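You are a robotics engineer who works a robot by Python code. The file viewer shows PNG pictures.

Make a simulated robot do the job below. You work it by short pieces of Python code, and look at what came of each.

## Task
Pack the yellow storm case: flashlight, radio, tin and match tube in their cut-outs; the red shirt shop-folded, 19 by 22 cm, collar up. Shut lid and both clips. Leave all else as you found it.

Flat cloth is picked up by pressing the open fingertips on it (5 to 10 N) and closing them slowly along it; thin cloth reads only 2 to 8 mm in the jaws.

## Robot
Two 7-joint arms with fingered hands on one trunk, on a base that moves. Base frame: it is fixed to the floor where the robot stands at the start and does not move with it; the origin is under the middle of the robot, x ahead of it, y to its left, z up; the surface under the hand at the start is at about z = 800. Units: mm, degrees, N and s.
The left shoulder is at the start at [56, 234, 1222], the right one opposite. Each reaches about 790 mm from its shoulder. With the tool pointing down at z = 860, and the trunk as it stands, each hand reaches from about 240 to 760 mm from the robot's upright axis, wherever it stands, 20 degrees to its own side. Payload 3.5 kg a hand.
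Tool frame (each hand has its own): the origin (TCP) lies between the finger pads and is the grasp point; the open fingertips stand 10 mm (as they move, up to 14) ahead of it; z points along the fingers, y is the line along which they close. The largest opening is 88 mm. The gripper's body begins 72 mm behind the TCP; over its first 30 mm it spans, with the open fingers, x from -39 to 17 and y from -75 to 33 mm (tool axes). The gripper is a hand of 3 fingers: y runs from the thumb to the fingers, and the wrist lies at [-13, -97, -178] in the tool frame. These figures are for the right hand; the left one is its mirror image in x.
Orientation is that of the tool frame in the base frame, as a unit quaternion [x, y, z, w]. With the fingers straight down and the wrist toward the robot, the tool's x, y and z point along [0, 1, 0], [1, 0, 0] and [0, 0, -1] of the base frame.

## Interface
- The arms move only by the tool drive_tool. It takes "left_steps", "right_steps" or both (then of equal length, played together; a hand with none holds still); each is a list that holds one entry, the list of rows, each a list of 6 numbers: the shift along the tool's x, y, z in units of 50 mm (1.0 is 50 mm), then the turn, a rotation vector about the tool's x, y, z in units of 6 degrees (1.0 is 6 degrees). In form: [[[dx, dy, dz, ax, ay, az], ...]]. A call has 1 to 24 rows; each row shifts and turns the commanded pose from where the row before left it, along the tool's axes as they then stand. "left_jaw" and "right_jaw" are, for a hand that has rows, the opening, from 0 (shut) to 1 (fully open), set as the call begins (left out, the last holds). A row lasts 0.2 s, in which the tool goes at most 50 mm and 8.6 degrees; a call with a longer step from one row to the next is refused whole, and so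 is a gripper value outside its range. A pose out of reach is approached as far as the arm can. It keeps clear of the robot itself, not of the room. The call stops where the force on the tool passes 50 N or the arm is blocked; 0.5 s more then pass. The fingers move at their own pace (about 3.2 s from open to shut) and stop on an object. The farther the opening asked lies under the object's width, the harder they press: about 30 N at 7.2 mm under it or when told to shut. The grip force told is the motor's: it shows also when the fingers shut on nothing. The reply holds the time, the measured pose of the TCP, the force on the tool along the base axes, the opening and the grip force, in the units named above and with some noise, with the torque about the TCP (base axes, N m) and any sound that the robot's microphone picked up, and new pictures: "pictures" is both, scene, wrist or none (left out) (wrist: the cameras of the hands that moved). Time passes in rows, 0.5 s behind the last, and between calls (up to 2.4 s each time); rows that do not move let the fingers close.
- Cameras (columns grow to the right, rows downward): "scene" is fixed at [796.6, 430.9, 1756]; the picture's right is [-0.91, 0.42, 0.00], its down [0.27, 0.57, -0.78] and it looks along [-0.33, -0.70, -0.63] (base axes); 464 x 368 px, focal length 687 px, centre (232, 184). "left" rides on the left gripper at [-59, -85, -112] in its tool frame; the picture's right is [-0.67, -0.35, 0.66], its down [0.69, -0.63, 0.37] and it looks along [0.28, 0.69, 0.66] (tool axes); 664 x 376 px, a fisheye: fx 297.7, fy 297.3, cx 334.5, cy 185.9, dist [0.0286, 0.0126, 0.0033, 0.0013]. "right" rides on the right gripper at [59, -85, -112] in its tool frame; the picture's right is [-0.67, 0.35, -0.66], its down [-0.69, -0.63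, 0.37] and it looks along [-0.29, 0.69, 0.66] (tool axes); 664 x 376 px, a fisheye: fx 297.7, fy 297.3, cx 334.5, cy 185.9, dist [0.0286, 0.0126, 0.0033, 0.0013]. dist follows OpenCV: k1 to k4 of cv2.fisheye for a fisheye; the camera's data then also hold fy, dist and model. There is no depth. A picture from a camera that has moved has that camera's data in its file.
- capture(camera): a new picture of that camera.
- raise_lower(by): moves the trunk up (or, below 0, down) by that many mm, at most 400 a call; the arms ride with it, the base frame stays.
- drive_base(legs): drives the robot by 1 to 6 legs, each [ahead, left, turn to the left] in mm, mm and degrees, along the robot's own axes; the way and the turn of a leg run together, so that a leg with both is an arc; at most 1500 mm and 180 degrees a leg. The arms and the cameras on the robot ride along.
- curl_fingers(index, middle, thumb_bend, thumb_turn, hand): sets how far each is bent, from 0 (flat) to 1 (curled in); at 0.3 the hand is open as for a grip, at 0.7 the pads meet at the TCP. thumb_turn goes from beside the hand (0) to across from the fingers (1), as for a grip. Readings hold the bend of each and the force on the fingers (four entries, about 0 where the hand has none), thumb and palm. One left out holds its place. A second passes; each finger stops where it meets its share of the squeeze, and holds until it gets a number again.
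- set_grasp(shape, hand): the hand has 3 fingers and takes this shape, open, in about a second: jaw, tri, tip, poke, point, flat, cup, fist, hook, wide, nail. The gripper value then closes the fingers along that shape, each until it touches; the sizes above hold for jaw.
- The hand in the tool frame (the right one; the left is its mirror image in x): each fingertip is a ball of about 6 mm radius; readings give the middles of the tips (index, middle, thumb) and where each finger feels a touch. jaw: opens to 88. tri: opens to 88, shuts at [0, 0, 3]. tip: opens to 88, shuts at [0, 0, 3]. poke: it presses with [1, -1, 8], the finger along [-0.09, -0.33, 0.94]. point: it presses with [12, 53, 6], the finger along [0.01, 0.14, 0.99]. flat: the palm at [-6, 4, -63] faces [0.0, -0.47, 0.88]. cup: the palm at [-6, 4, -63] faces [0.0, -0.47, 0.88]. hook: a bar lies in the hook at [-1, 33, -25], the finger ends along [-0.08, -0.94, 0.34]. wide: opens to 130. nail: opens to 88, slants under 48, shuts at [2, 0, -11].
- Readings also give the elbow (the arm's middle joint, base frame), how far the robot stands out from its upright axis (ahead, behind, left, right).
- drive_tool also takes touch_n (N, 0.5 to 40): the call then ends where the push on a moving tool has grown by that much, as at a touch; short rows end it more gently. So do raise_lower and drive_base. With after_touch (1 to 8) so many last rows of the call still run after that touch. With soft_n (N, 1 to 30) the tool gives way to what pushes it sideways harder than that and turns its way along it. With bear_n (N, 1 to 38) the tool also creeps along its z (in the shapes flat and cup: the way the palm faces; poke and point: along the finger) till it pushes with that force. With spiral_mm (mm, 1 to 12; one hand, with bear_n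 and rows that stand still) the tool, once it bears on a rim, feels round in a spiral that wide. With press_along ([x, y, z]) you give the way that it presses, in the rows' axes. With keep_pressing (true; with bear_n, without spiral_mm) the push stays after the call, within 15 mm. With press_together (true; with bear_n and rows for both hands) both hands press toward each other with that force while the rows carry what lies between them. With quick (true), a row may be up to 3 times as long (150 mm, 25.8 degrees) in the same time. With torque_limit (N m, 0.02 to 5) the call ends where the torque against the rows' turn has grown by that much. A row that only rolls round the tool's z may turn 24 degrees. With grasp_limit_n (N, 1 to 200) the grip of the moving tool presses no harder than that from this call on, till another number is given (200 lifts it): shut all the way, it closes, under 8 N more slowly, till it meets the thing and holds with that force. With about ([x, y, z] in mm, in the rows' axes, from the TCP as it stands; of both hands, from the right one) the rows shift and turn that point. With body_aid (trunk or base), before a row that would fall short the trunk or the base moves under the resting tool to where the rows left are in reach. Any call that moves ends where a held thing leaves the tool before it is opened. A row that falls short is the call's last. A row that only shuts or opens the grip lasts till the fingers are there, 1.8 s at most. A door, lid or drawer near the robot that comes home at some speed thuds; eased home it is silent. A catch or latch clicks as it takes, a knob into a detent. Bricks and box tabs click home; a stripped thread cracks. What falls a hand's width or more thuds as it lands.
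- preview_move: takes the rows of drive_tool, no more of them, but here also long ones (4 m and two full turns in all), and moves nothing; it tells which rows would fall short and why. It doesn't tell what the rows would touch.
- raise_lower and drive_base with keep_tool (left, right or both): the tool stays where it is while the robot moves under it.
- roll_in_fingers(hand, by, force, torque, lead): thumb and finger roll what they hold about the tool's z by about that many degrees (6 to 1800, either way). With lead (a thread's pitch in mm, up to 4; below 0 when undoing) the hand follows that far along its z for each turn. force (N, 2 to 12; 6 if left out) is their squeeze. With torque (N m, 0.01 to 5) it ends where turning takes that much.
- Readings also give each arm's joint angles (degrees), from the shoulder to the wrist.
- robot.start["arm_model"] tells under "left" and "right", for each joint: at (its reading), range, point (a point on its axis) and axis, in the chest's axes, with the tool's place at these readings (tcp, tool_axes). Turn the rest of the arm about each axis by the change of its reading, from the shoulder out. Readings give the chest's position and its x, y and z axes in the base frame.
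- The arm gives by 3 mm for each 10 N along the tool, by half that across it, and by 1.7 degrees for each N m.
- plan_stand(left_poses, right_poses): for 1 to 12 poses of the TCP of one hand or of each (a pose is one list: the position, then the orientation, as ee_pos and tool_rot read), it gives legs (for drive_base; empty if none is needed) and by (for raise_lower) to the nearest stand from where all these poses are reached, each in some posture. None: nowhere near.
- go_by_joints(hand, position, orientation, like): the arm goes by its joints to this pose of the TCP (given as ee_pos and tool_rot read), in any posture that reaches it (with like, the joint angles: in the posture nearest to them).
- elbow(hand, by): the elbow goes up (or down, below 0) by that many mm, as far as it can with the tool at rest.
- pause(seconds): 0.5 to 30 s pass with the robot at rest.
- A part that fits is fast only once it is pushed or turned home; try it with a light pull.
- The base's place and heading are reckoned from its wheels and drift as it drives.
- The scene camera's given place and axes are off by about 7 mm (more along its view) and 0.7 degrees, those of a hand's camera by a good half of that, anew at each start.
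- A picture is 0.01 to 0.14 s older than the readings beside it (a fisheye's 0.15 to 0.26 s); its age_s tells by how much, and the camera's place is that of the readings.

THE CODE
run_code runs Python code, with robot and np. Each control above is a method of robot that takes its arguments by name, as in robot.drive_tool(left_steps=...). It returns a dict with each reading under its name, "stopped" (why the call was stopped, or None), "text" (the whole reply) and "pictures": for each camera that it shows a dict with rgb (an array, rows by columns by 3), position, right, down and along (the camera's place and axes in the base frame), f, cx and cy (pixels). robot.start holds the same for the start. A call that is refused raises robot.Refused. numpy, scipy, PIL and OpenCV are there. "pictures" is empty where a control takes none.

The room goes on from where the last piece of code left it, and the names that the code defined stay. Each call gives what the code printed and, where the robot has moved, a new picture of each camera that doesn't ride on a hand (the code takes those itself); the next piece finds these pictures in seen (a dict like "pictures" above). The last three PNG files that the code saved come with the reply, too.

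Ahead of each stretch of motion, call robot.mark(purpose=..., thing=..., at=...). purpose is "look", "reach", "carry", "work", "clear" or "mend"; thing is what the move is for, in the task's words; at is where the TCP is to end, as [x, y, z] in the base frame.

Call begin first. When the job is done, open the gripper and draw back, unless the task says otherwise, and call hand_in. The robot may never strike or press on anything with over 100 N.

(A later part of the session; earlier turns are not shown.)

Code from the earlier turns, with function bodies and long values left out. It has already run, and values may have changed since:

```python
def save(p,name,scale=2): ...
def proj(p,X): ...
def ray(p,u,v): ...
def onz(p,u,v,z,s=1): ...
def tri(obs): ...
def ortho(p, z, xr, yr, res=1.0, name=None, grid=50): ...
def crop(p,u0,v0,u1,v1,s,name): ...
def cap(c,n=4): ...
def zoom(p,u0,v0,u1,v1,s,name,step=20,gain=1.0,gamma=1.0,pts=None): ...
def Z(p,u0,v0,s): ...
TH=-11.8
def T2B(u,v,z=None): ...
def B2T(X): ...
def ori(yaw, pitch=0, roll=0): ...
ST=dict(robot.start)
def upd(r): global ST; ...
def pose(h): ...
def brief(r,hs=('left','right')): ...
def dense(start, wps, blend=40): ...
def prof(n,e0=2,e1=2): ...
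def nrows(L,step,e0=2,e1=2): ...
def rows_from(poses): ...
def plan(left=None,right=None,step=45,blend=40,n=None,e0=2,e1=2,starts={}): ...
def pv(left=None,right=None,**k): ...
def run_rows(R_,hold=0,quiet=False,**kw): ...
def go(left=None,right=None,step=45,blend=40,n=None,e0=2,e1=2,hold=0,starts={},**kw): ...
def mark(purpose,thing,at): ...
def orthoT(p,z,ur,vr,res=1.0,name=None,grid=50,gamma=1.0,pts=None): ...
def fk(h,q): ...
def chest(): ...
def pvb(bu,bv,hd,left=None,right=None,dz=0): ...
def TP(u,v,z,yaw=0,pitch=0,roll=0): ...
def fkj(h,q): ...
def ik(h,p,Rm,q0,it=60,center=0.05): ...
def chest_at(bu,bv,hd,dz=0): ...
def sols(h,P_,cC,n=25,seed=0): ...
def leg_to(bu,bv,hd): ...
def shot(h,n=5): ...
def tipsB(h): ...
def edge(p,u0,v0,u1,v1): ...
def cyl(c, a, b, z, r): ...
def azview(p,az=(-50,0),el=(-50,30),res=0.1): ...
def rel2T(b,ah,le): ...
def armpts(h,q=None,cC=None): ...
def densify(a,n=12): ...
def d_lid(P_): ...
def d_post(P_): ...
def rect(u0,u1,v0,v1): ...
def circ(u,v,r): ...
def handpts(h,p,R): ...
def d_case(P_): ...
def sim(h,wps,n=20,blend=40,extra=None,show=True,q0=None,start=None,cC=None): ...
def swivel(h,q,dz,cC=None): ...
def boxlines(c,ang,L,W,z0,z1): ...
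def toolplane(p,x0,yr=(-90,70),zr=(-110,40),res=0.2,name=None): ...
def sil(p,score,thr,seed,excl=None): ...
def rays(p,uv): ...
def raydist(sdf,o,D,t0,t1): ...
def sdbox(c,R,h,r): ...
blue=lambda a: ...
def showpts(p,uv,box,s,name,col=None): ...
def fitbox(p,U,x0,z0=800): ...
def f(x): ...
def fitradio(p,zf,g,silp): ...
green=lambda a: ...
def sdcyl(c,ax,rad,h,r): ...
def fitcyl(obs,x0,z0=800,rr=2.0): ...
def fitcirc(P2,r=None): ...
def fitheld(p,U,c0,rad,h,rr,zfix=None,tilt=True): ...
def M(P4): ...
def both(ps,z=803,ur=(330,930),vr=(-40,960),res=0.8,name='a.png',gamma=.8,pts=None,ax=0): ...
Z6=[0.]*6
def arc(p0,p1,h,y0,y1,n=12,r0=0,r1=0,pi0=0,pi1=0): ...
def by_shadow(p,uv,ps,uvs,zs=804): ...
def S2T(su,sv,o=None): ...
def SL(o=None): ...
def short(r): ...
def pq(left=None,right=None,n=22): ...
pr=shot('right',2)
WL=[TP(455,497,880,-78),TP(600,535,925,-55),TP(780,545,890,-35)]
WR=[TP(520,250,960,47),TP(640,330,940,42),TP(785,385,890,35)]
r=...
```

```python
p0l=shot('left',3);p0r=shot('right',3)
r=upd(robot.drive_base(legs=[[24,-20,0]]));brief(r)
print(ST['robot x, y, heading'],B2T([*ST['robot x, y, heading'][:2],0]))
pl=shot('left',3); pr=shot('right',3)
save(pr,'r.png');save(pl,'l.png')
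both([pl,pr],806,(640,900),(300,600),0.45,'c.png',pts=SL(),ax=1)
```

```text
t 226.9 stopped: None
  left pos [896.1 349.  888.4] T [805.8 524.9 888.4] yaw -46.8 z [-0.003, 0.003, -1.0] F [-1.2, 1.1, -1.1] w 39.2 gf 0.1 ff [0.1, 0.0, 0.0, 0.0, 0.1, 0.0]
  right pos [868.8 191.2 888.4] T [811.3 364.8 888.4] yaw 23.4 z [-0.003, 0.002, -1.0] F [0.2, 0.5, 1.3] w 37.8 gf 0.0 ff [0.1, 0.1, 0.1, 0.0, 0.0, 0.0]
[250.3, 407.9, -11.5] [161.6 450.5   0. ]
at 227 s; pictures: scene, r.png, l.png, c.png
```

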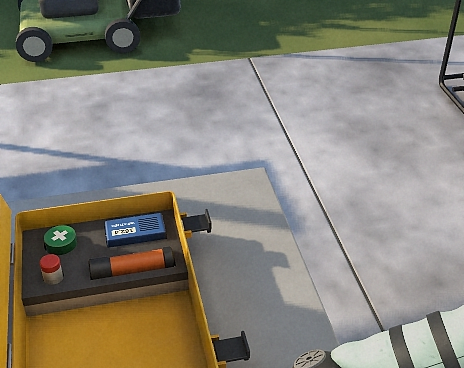

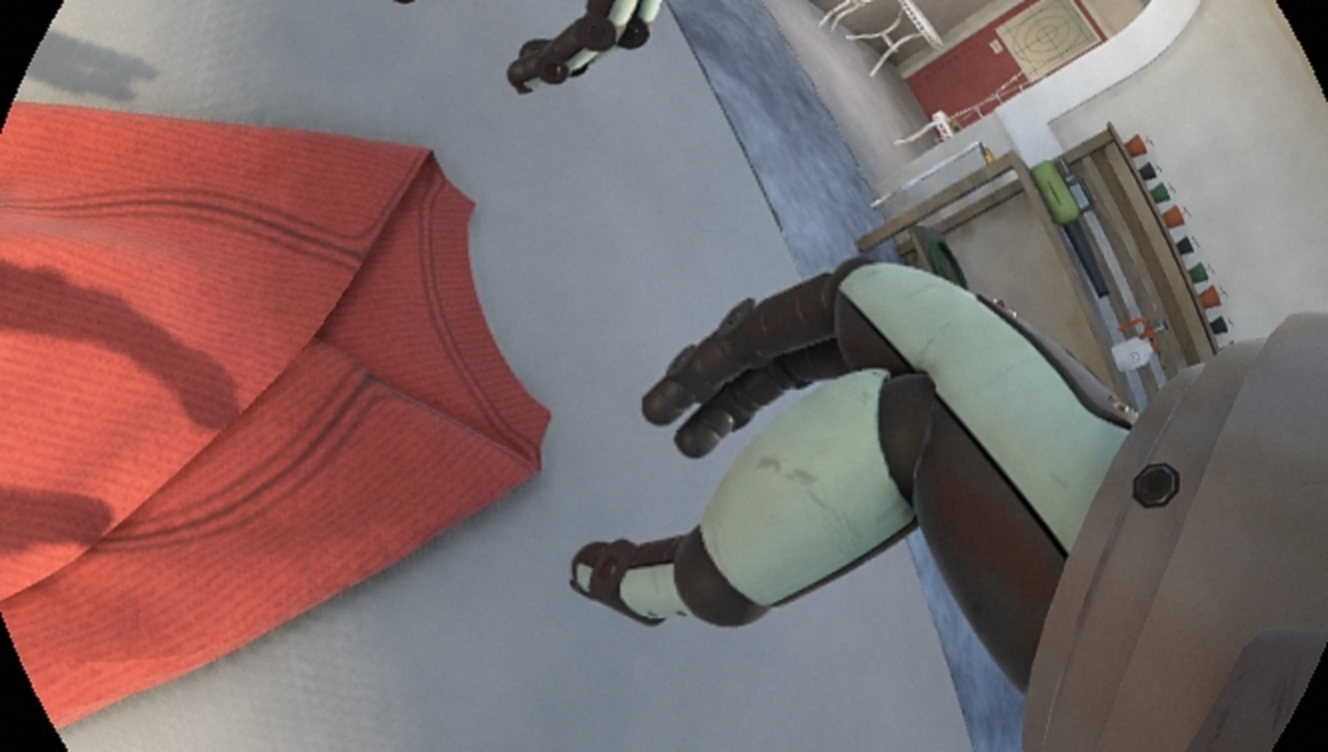

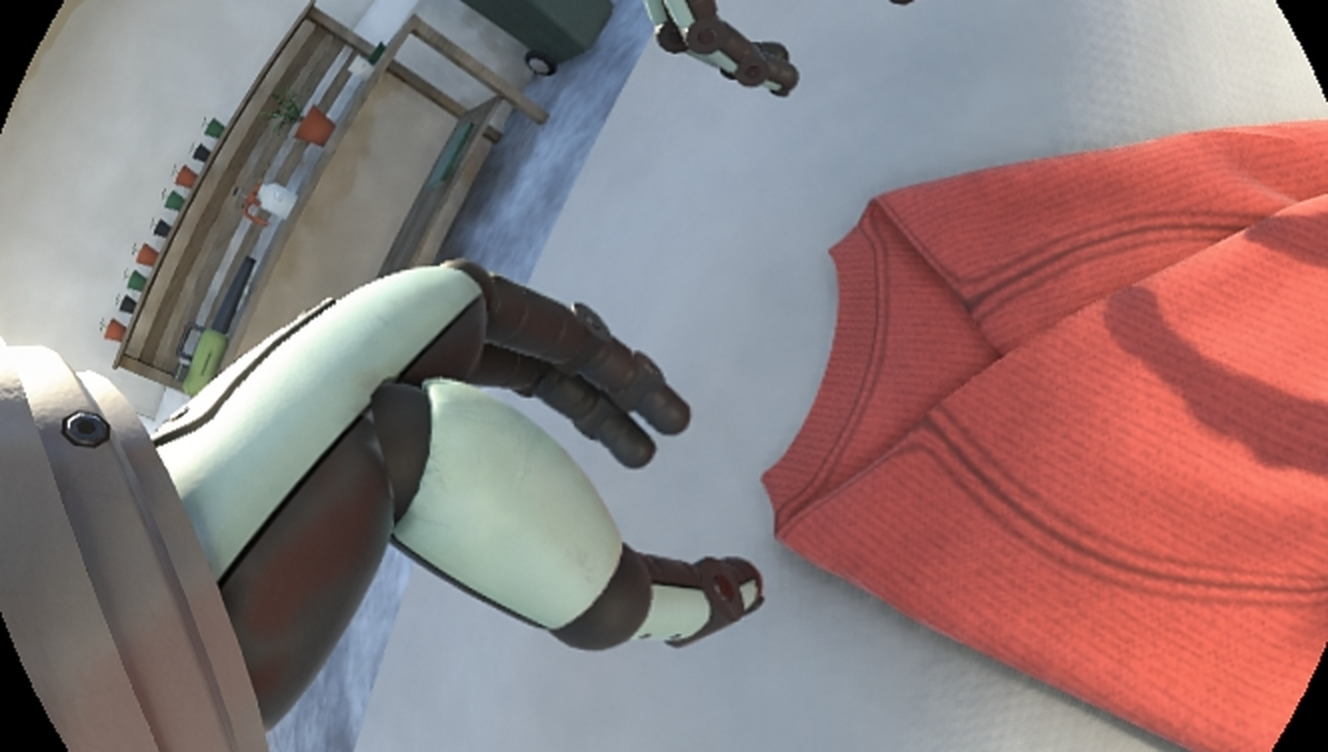

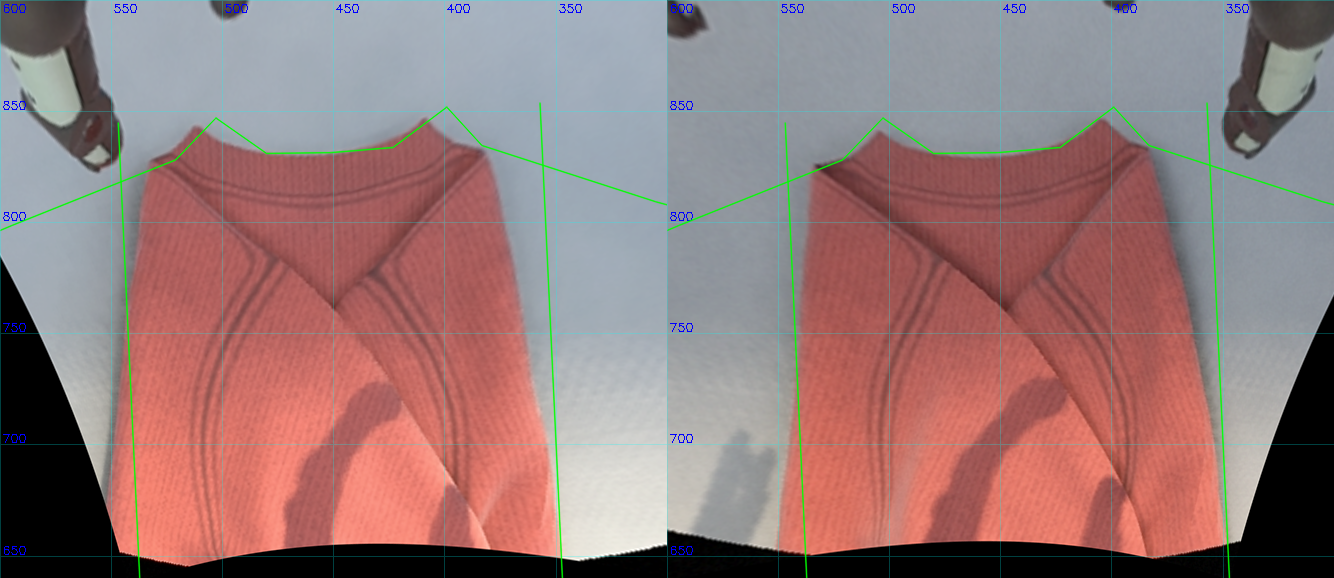

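```python
mark('reach','red shirt (shoulder corners)',T2B(820,457,811))
WL=[TP(816,518,850,-29),TP(817,518,818,-28)]
WR=[TP(820,392,850,29),TP(821,395,818,28)]
r=pv(left=WL+[TP(817,518,808,-28)],right=WR+[TP(821,395,808,28)])
if 'every row' in r['text']:
    r=go(left=WL,right=WR,step=22,blend=15,e0=1,e1=2)
    r=run_rows({'left':[Z6]*6,'right':[Z6]*6},bear_n=7)
pl=shot('left',2); pr=shot('right',2)
zoom(pl,260,130,480,350,5,'a.png',gamma=.8);zoom(pr,190,130,410,350,5,'b.png',gamma=.8)
```

```text
every row is in reach
left fingertips at the last pose, as now bent (base frame): [[920.0, 321.0, 807.0], [930.0, 333.0, 807.0], [884.0, 358.0, 808.0]]
right fingertips at the last pose, as now bent (base frame): [[906.0, 231.0, 805.0], [910.0, 218.0, 806.0], [857.0, 212.0, 806.0]]
t 229.3 stopped: None
  left pos [903.9 340.6 819.8] T [815.1 518.2 819.8] yaw -39.8 z [0.002, 0.001, -1.0] F [0.2, -0.9, -0.5] w 39.2 gf 0.1 ff [0.0, 0.0, 0.1, 0.1, 0.0, 0.0]
  right pos [882.3 218.7 819.6] T [818.9 394.5 819.6] yaw 16.4 z [0.0, -0.003, -1.0] F [-1.4, -0.4, 1.5] w 37.8 gf 0.1 ff [0.0, 0.0, 0.0, 0.1, 0.0, 0.1]
   left joints allow a turn about the tool's z of: [0.0, -60.0] | right joints allow a turn about the tool's z of: [50.0, -10.0]
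t 231.0 stopped: None
  left pos [904.  340.2 813. ] T [815.3 517.9 813. ] yaw -39.9 z [0.0, 0.004, -1.0] F [-0.8, 0.4, 7.0] w 39.5 gf 0.1 ff [0.0, 0.0, 0.0, 0.0, 0.1, 0.1]
  right pos [882.  219.3 813.4] T [818.5 395.  813.4] yaw 16.4 z [-0.001, -0.002, -1.0] F [-0.5, -1.6, 2.2] w 38.9 gf 0.0 ff [0.0, 0.0, 0.0, 0.0, 0.0, 0.0]
   left joints allow a turn about the tool's z of: [0.0, 0.0] | right joints allow a turn about the tool's z of: [50.0, -10.0]
at 231 s; pictures: scene, a.png, b.png
```

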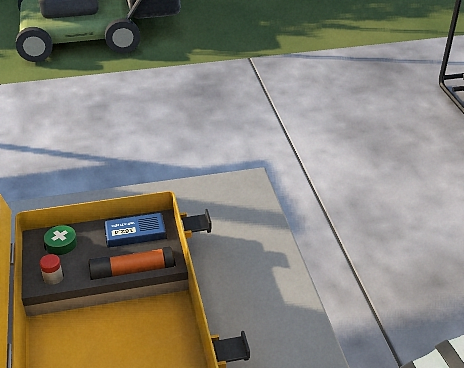

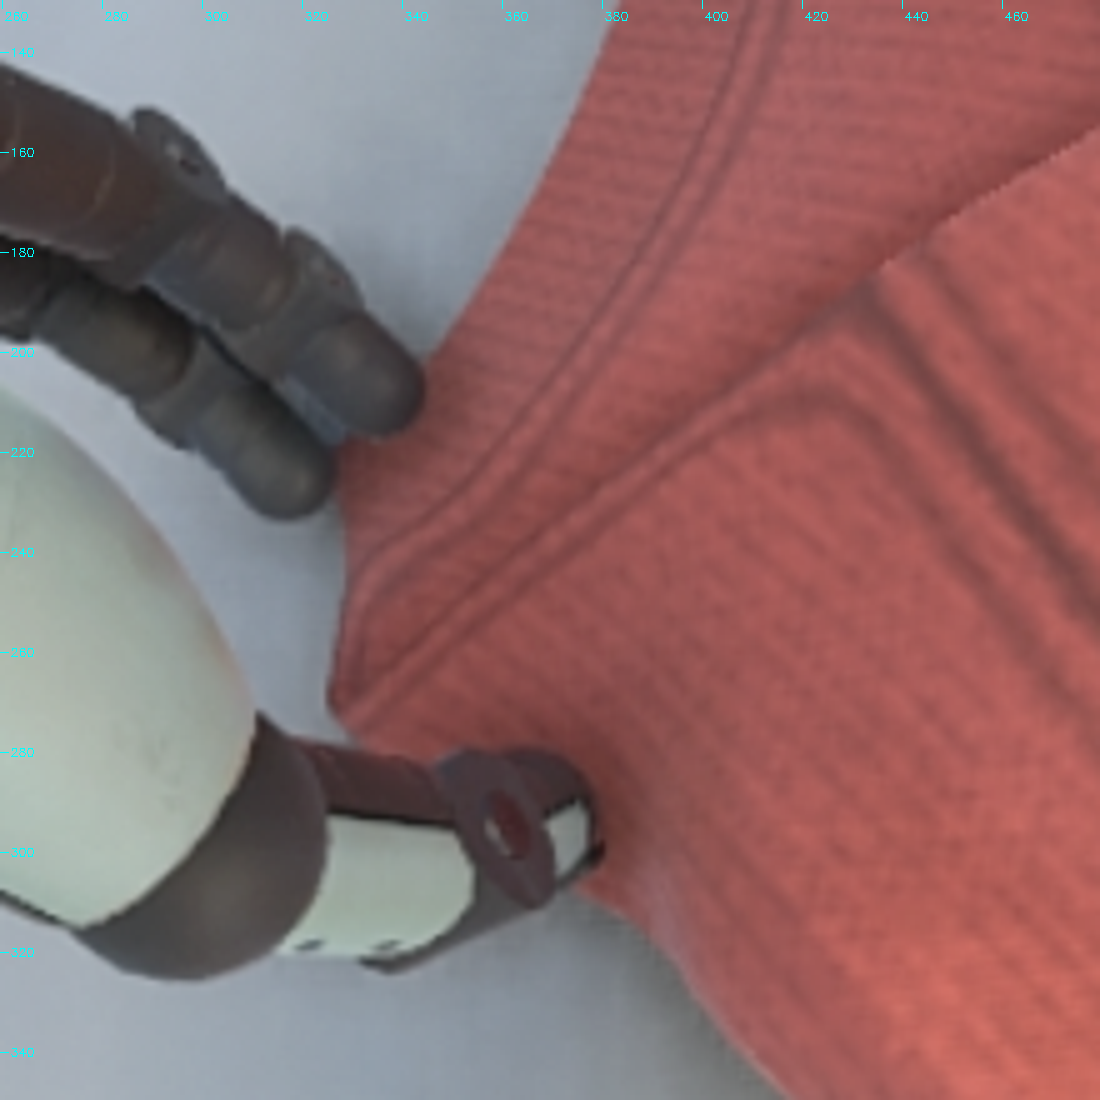

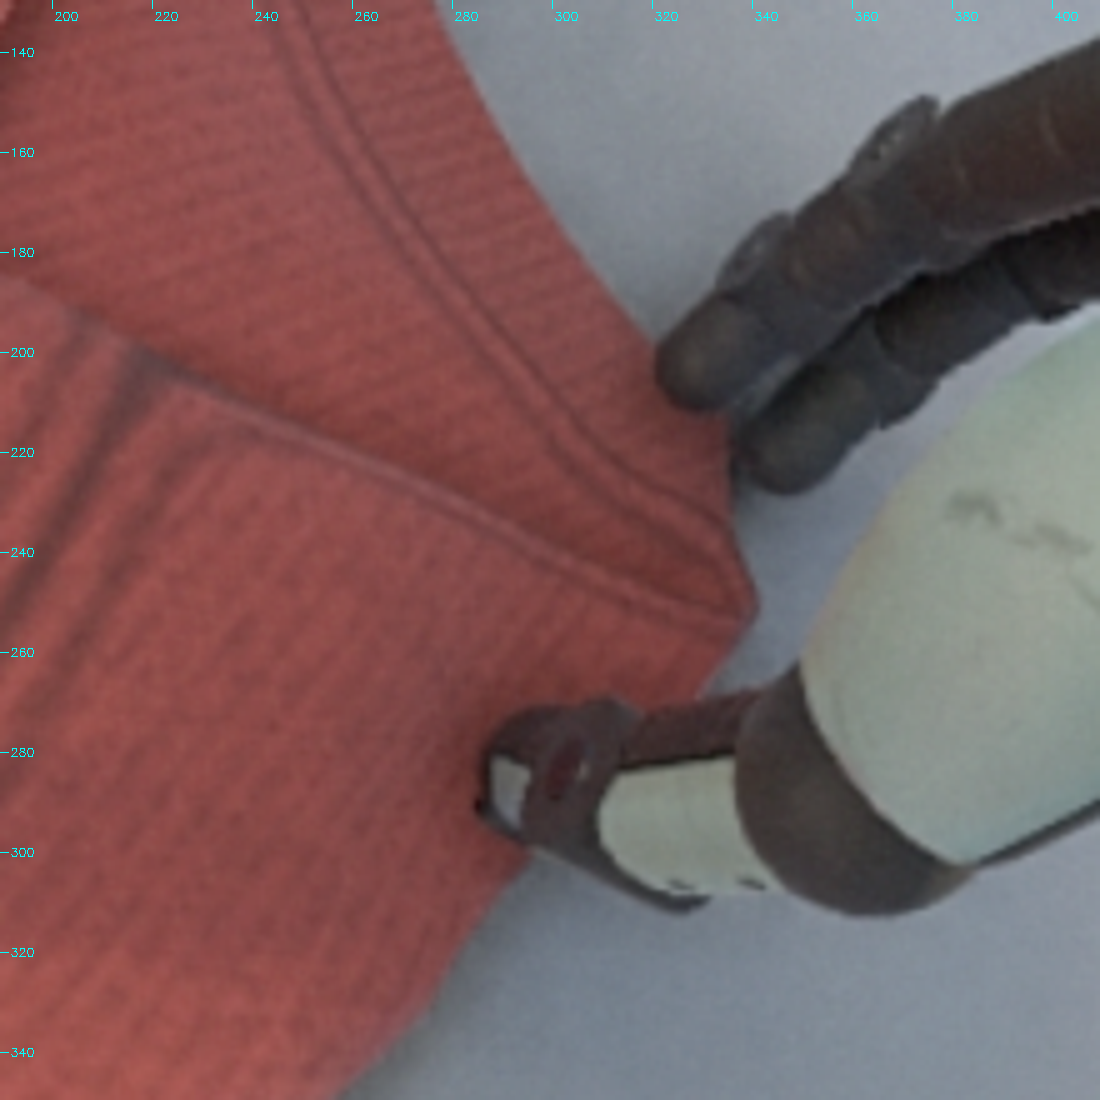

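```python
r=run_rows({'left':[Z6]*3,'right':[Z6]*3},bear_n=8)
def trow(h,du,dv,dz=0):
    p,R=pose(h);d=T2B(du,dv,dz)-T2B(0,0,0);return list(R.inv().apply(d)/50)+[0,0,0]
if min(r['left_wrist_force'][2],r['right_wrist_force'][2])>5:
    r=run_rows({'left':[trow('left',-1.6,-0.7)]*7+[Z6]*3,'right':[trow('right',-1.6,0.7)]*7+[Z6]*3},left_jaw=0,right_jaw=0,grasp_limit_n=25,bear_n=7)
pl=shot('left',2); pr=shot('right',2)
zoom(pl,260,130,480,350,5,'a.png',gamma=.8);zoom(pr,190,130,410,350,5,'b.png',gamma=.8)
```

```text
t 232.1 stopped: None
  left pos [903.5 340.7 812.7] T [814.7 518.3 812.7] yaw -39.9 z [0.0, 0.004, -1.0] F [-0.5, 0.6, 6.0] w 39.5 gf 0.1 ff [0.0, 0.0, 0.0, 0.0, 0.0, 0.0]
  right pos [882.1 219.4 812.3] T [818.6 395.1 812.3] yaw 16.4 z [-0.002, -0.003, -1.0] F [-0.4, 0.0, 8.0] w 39.8 gf 0.1 ff [0.0, 0.0, 0.0, 0.1, 0.0, 0.1]
   left joints allow a turn about the tool's z of: [0.0, 0.0] | right joints allow a turn about the tool's z of: [50.0, -10.0]
t 234.4 stopped: None
  left pos [891.5 337.4 813.8] T [803.7 512.6 813.8] yaw -39.9 z [0.002, 0.001, -1.0] F [0.1, 0.4, 6.1] w 0.0 gf 24.8 ff [0.1, 0.0, 0.1, 0.0, 0.0, 0.0]
  right pos [872.  227.1 812.7] T [807.1 400.6 812.7] yaw 16.4 z [0.0, -0.003, -1.0] F [-1.6, -0.5, 6.9] w 0.0 gf 24.6 ff [0.1, 0.1, 0.0, 0.1, 0.0, 0.0]
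   left joints allow a turn about the tool's z of: [0.0, -60.0] | right joints allow a turn about the tool's z of: [60.0, -20.0]
at 235 s; pictures: scene, a.png, b.png
```

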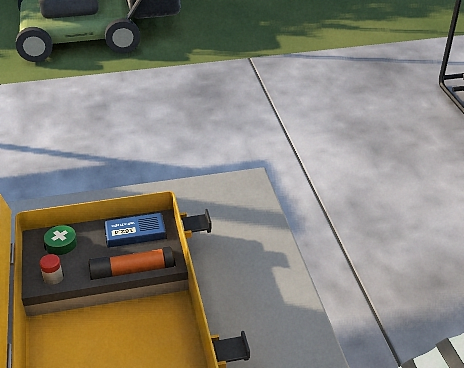

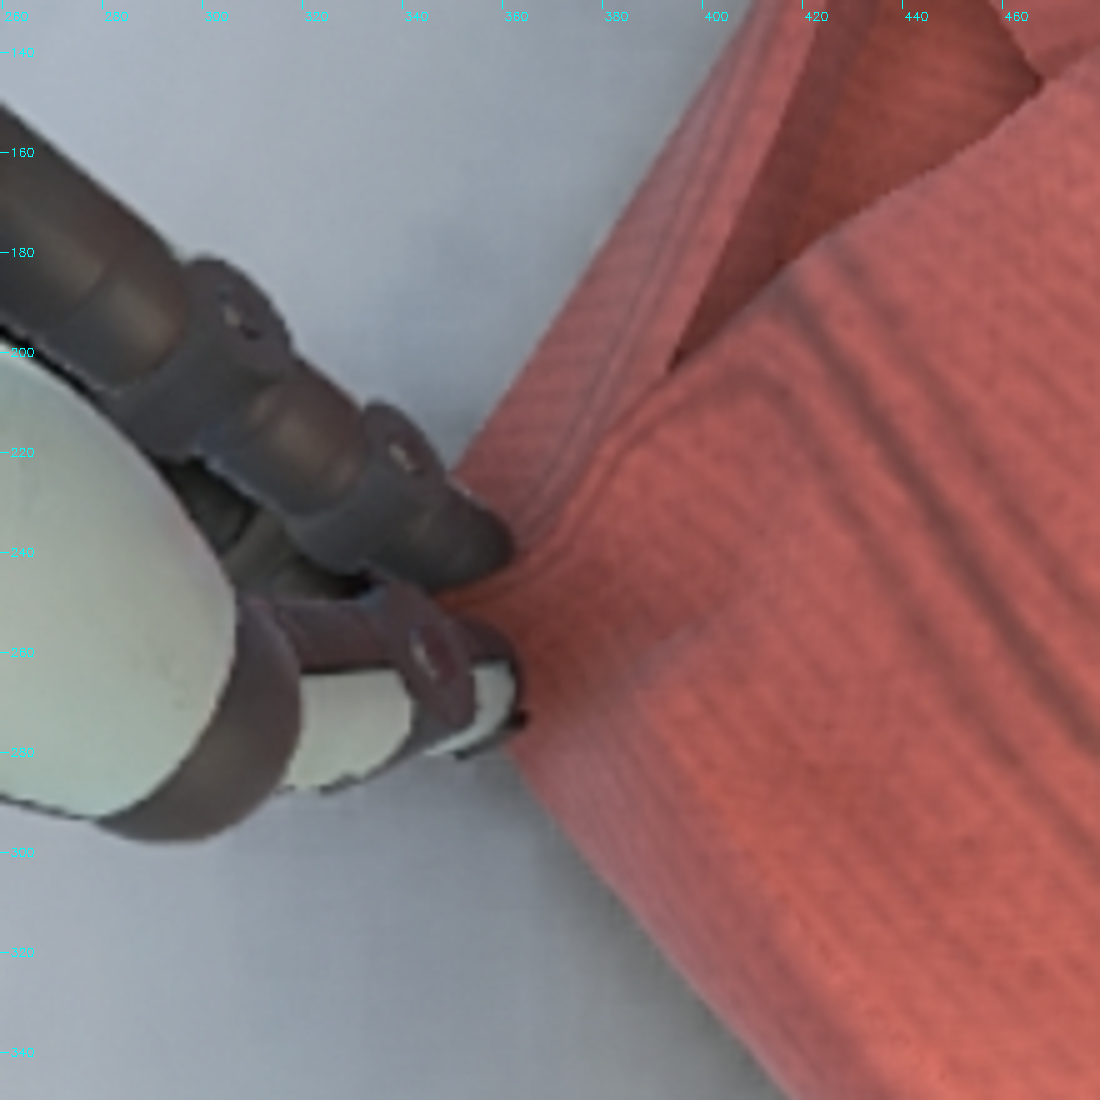

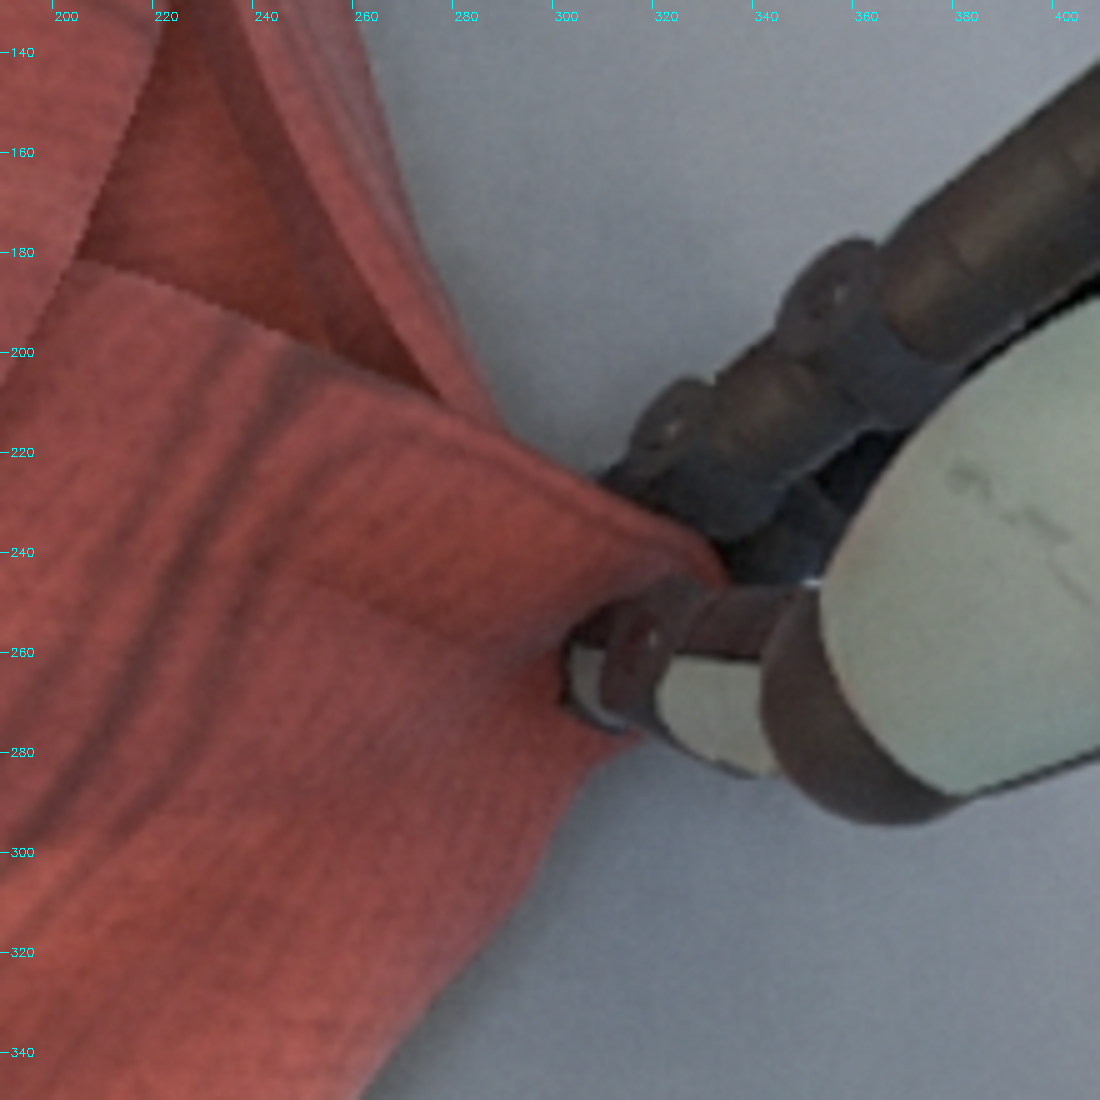

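```python
L0=B2T(pose('left')[0]);R0=B2T(pose('right')[0])
def half(p0,pe,sg,a1,n=10,h=135):
    out=[]
    for a in np.linspace(0,a1,n+1)[1:]:
        s=(1-np.cos(a))/2;p=np.array(p0)+(np.array(pe)-p0)*s;p[2]+=h*np.sin(a)
        out.append(TP(p[0],p[1],p[2],sg*28,25*a/np.pi))
    return out
LE=np.array([466,443+58,845.]);RE=np.array([470,443-58,845.])
WL=half(L0,LE,-1,np.radians(158));WR=half(R0,RE,1,np.radians(158))
mark('work','red shirt (fold in half)',T2B(480,443,893))
r=pv(left=WL+[TP(*LE,-28,25)],right=WR+[TP(*RE,28,25)])
if 'every row' in r['text']:
    r=go(left=WL,right=WR,step=22,blend=20,e0=2,e1=2,hold=1)
pl=shot('left',3); pr=shot('right',3)
save(pr,'r.png');save(pl,'l.png')
both([pl,pr],810,(380,800),(250,650),0.6,'c.png',ax=1)
```

```text
every row is in reach
left fingertips at the last pose, as now bent (base frame): [[557.0, 390.0, 838.0], [567.0, 402.0, 837.0], [554.0, 401.0, 834.0]]
right fingertips at the last pose, as now bent (base frame): [[540.0, 286.0, 839.0], [545.0, 272.0, 839.0], [532.0, 277.0, 834.0]]
t 240.1 stopped: None
  left pos [571.5 393.3 890.1] T [479.  501.9 890.1] yaw -39.7 z [0.286, -0.241, -0.927] F [-0.6, -0.2, 0.4] w 0.0 gf 25.3 ff [0.0, 0.0, 0.1, 0.0, 0.1, 0.0]
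  right pos [552.  279.4 890.4] T [483.2 386.4 890.4] yaw 15.9 z [0.356, 0.103, -0.929] F [0.6, -1.0, 0.9] w 0.0 gf 24.8 ff [0.0, 0.1, 0.0, 0.0, 0.1, 0.0]
   left joints allow a turn about the tool's z of: [160.0, -70.0] | right joints allow a turn about the tool's z of: [60.0, -160.0]
at 240 s; pictures: scene, r.png, l.png, c.png
```

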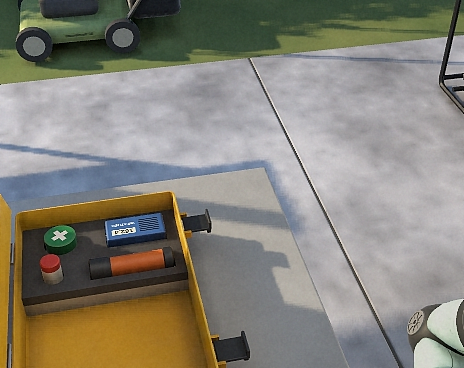

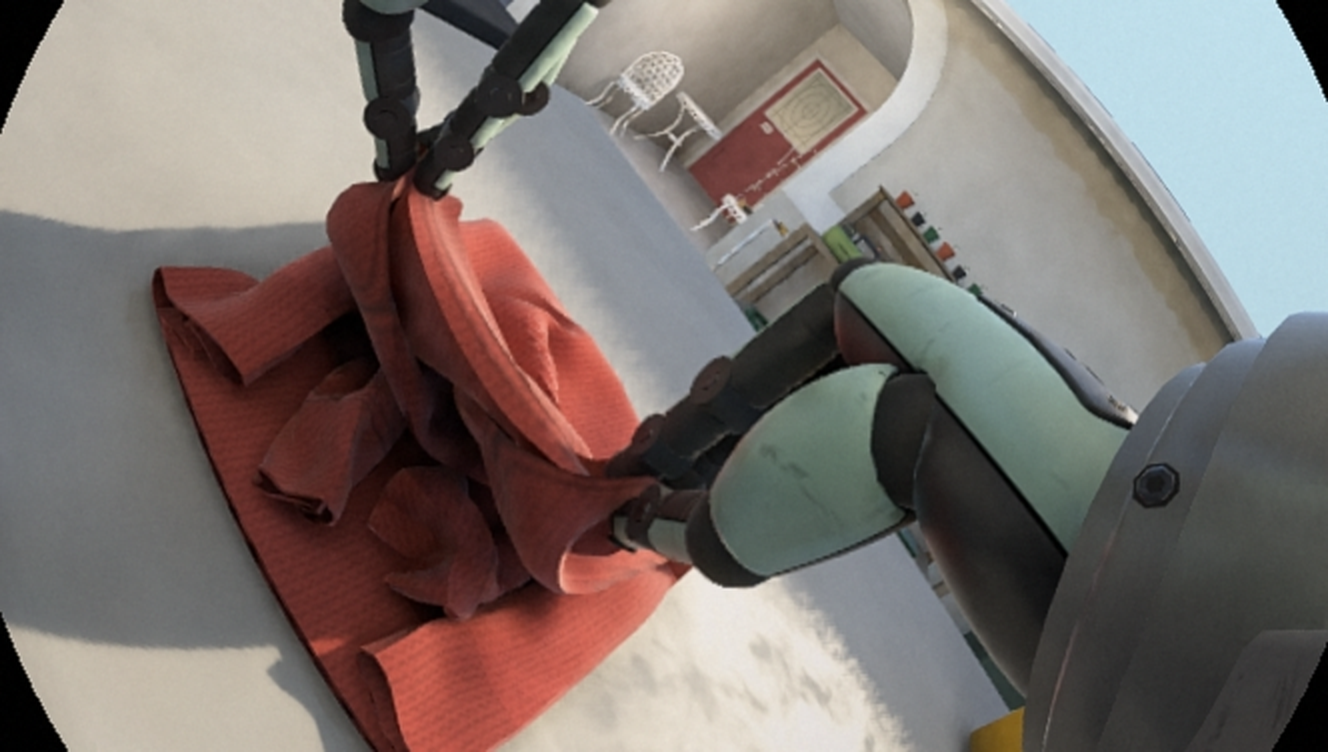

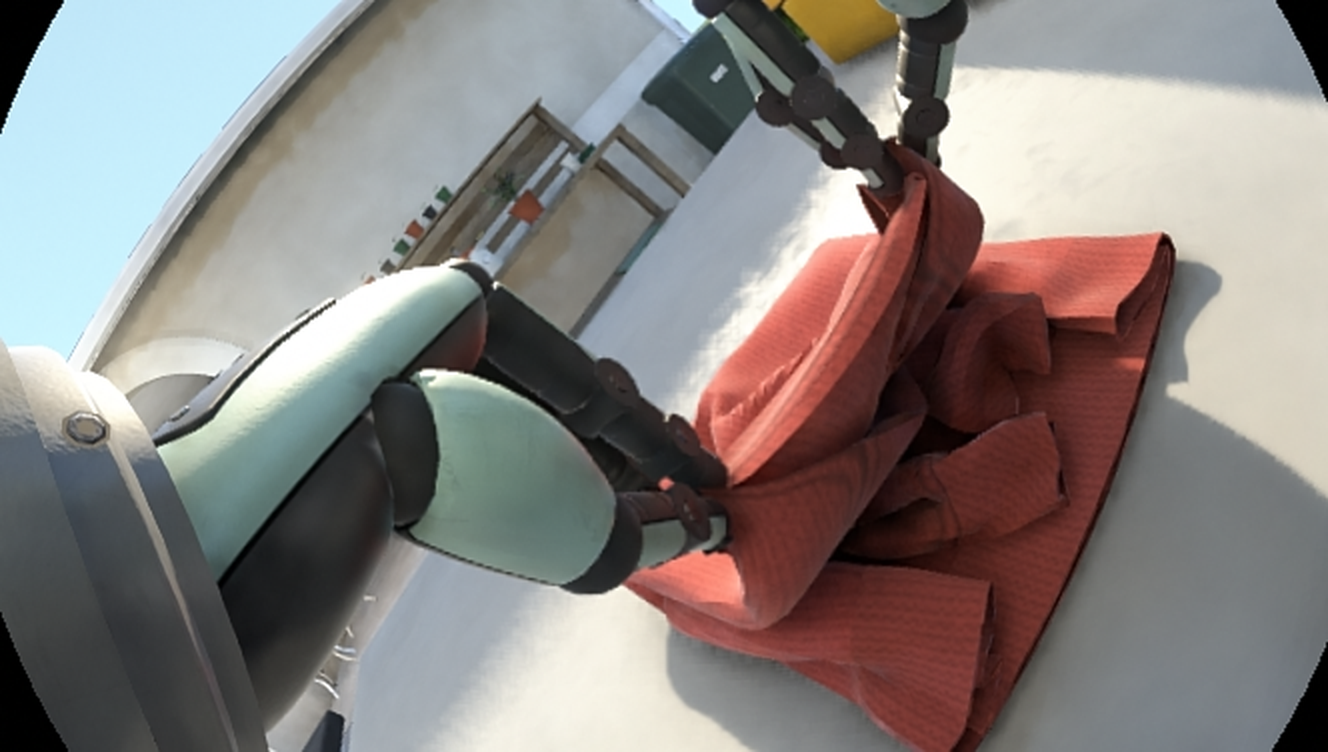

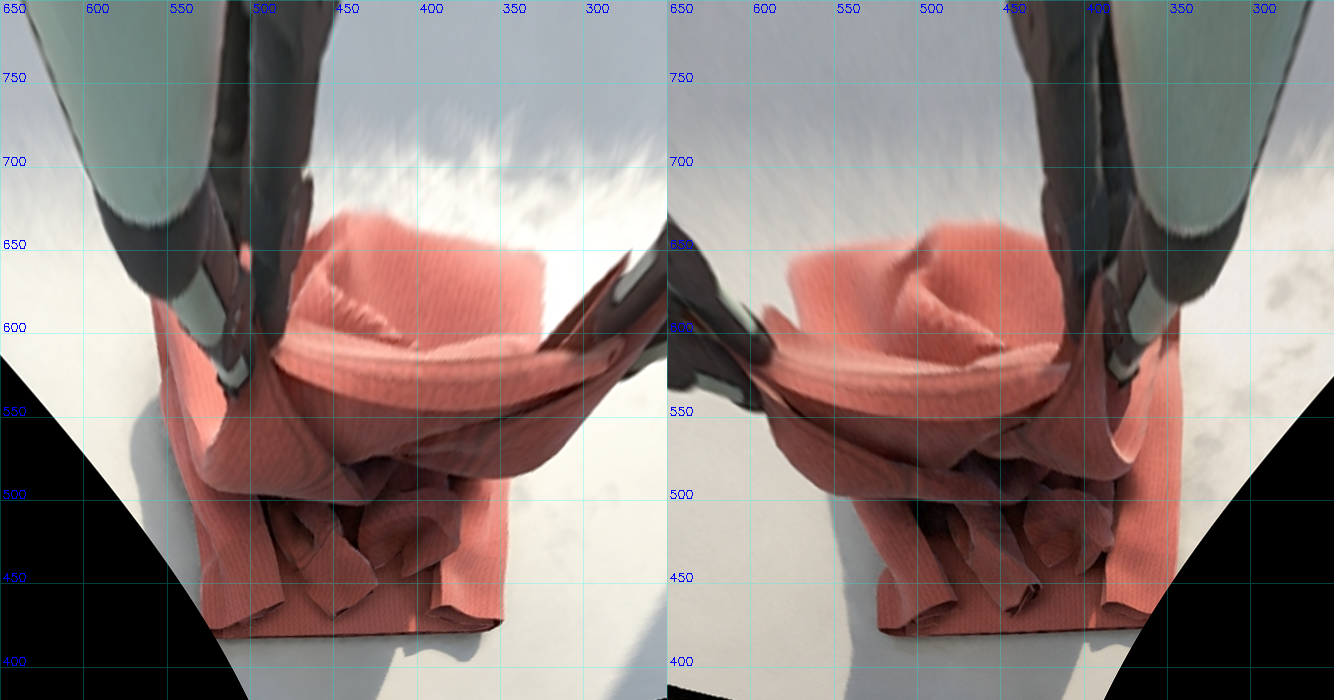

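```python
print(B2T(pl['position']),B2T(pr['position']))
for z in (820,830,840,850):
    print(z,[B2T(onz(pr,*uv,z,2))[:2].round(0).tolist() for uv in [(497,222),(540,285),(575,325),(610,375)]],[B2T(onz(pl,*uv,z,2))[:2].round(0).tolist() for uv in [(828,238),(770,305),(725,365),(700,405)]])
both([pl,pr],835,(380,720),(280,620),0.5,'c.png',ax=1)
zoom(pl,330,80,520,260,6,'a.png',gamma=.8);zoom(pr,150,70,340,250,6,'b.png',gamma=.8)
```

```text
[344.6 505.9 961.2] [348.7 382.2 962.8]
820 [[623.0, 564.0], [627.0, 516.0], [637.0, 487.0], [639.0, 452.0]] [[623.0, 335.0], [640.0, 384.0], [646.0, 428.0], [644.0, 456.0]]
830 [[604.0, 551.0], [607.0, 506.0], [616.0, 480.0], [619.0, 447.0]] [[603.0, 347.0], [619.0, 393.0], [625.0, 433.0], [623.0, 459.0]]
840 [[585.0, 538.0], [588.0, 497.0], [596.0, 473.0], [598.0, 443.0]] [[584.0, 359.0], [598.0, 402.0], [603.0, 439.0], [602.0, 463.0]]
850 [[566.0, 526.0], [568.0, 488.0], [576.0, 465.0], [578.0, 438.0]] [[564.0, 371.0], [577.0, 410.0], [582.0, 444.0], [581.0, 466.0]]
at 240 s; pictures: c.png, a.png, b.png
```

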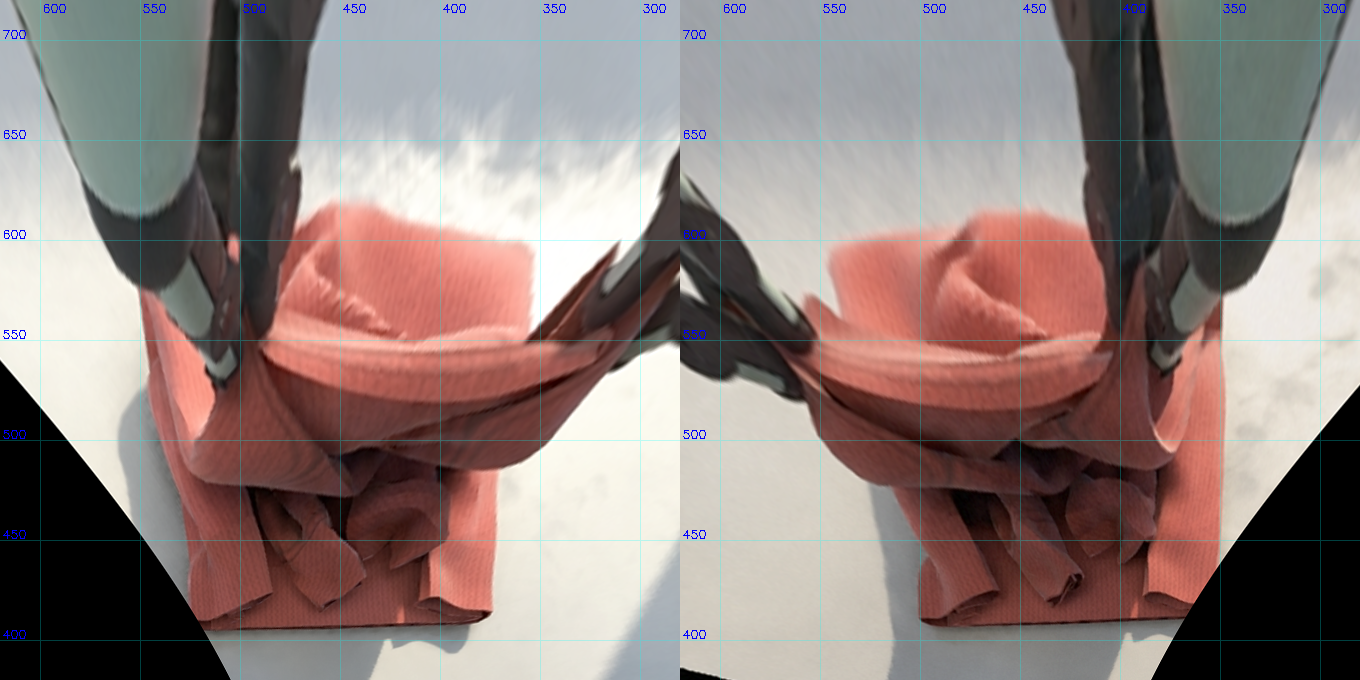

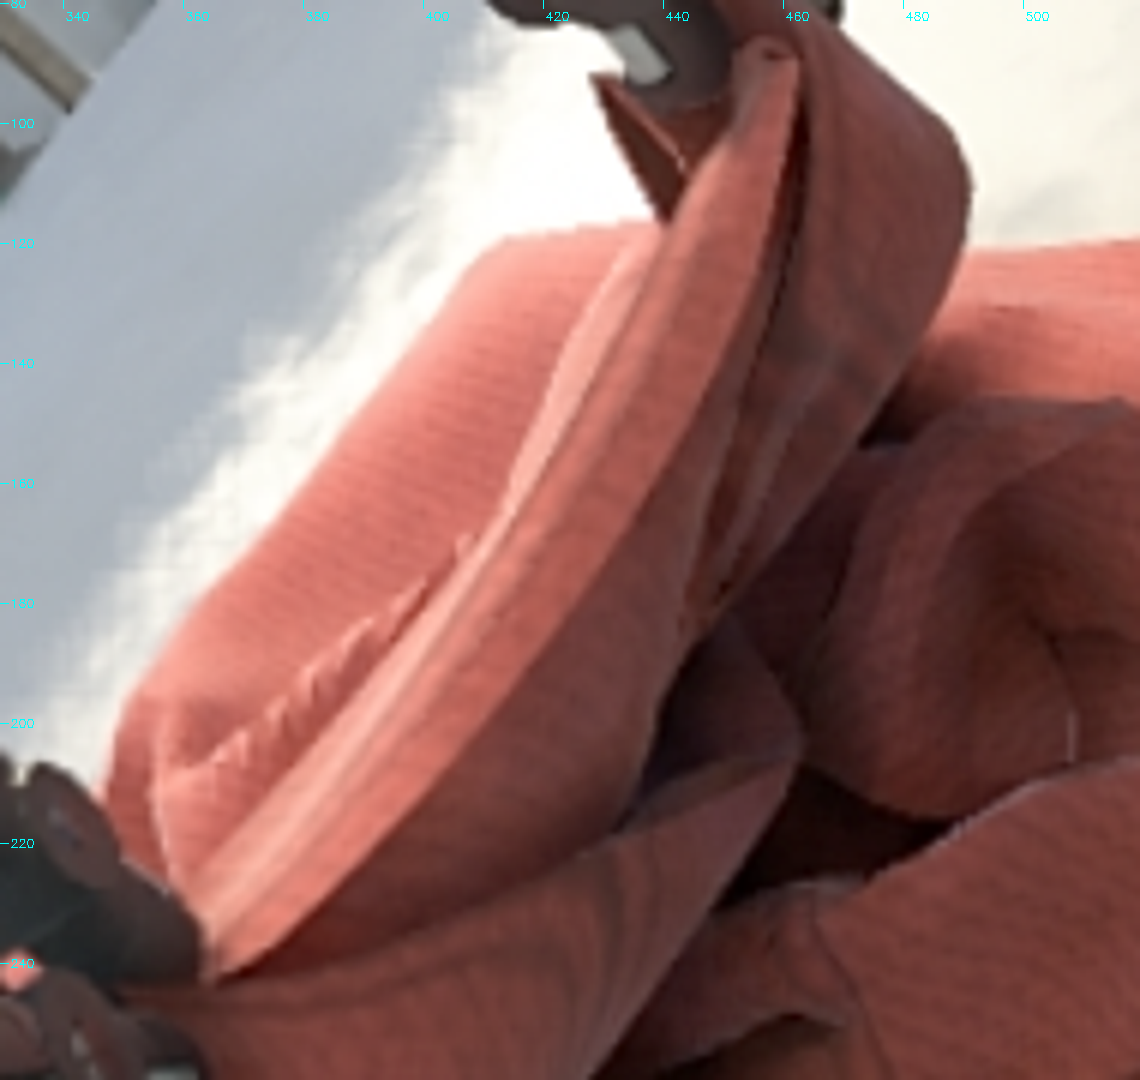

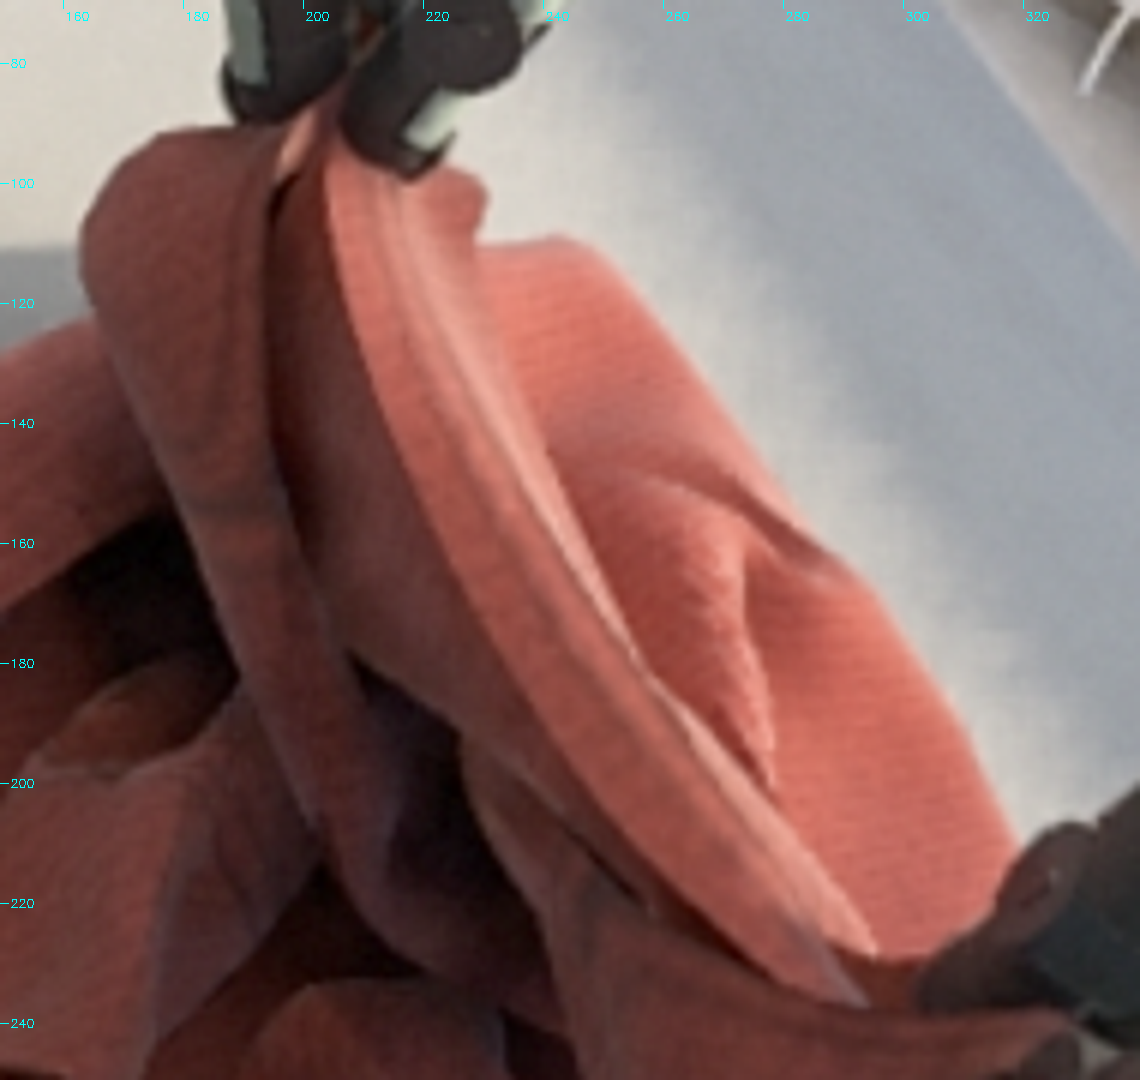

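```python
for pi in (40,35,30):
    print(pi,pq(left=[TP(473,501,868,-30,pi)],right=[TP(477,386,868,30,pi)],n=6))
```

```text
40 every row is in reach
35 every row is in reach
30 every row is in reach
at 240 s; pictures: scene
```

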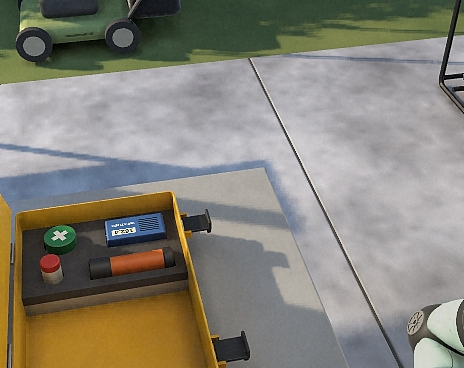

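```python
WL=[TP(473,501,866,-30,40)];WR=[TP(477,386,866,30,40)]
sim('left',WL,3);sim('right',WR,3)
mark('work','red shirt (fold in half)',T2B(475,443,866))
r=go(left=WL,right=WR,n=5,e0=1,e1=1)
pl=shot('left',2); pr=shot('right',2);save(pr,'r0.png')
mark('clear','red shirt (shoulder corners)',T2B(475,443,866))
r=run_rows({'left':[Z6]*3,'right':[Z6]*3},left_jaw=0.5,right_jaw=0.5)
pl=shot('left',3); pr=shot('right',3)
save(pr,'r.png');save(pl,'l.png')
```

```text
[479. 502. 890.] [ 31.  45. -73. 140.   8. -86.  93.] e0 elb [336. 873. 998.] arm-lid 759 post 1584 | hand-lid 598 case 469
[477. 502. 882.] [ 26.  46. -75. 138.  -7. -78.  93.] e0 elb [314. 880. 992.] arm-lid 768 post 1594 | hand-lid 600 case 470
[475. 501. 874.] [ 22.  46. -76. 135. -22. -70.  95.] e0 elb [291. 885. 986.] arm-lid 776 post 1603 | hand-lid 604 case 471
[473. 501. 866.] [ 17.  46. -75. 131. -37. -62. 100.] e0 elb [269. 887. 979.] arm-lid 783 post 1611 | hand-lid 608 case 472
[483. 386. 890.] [ 11.  41. -55. 141.   8. -77.  71.] e0 elb [258.  37. 962.] arm-lid 601 post 1258 | hand-lid 529 case 343
[481. 386. 882.] [  7.  43. -56. 139.  -6. -65.  72.] e0 elb [235.  28. 964.] arm-lid 603 post 1270 | hand-lid 532 case 340
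[479. 386. 874.] [  3.  43. -56. 135. -21. -53.  74.] e0 elb [211.  25. 965.] arm-lid 606 post 1286 | hand-lid 535 case 338
[477. 386. 866.] [ -3.  42. -54. 131. -38. -41.  80.] e0 elb [183.  29. 962.] arm-lid 608 post 1310 | hand-lid 538 case 338
t 241.7 stopped: None
  left pos [564.7 393.8 865.5] T [472.2 501.  865.5] yaw -41.8 z [0.477, -0.433, -0.765] F [-0.2, -0.5, -0.9] w 0.0 gf 24.8 ff [0.0, 0.0, 0.0, 0.0, 0.0, 0.0]
  right pos [545.4 280.4 865.9] T [476.5 386.  865.9] yaw 18.2 z [0.614, 0.205, -0.762] F [0.9, -1.7, 0.0] w 0.0 gf 25.2 ff [0.0, 0.0, 0.0, 0.0, 0.0, 0.0]
   left joints allow a turn about the tool's z of: [150.0, -80.0] | right joints allow a turn about the tool's z of: [50.0, -160.0]
t 243.7 stopped: None
  left pos [565.  393.9 865.5] T [472.5 501.1 865.5] yaw -41.9 z [0.478, -0.431, -0.765] F [-0.1, -0.2, -1.0] w 43.7 gf 0.0 ff [0.1, 0.0, 0.0, 0.0, 0.0, 0.0]
  right pos [545.9 280.1 865.5] T [477.1 385.8 865.5] yaw 18.3 z [0.613, 0.207, -0.763] F [1.0, -1.7, 0.4] w 44.2 gf 0.0 ff [0.0, 0.0, 0.1, 0.1, 0.1, 0.0]
   left joints allow a turn about the tool's z of: [150.0, -80.0] | right joints allow a turn about the tool's z of: [50.0, -160.0]
at 244 s; pictures: scene, r0.png, r.png, l.png
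```

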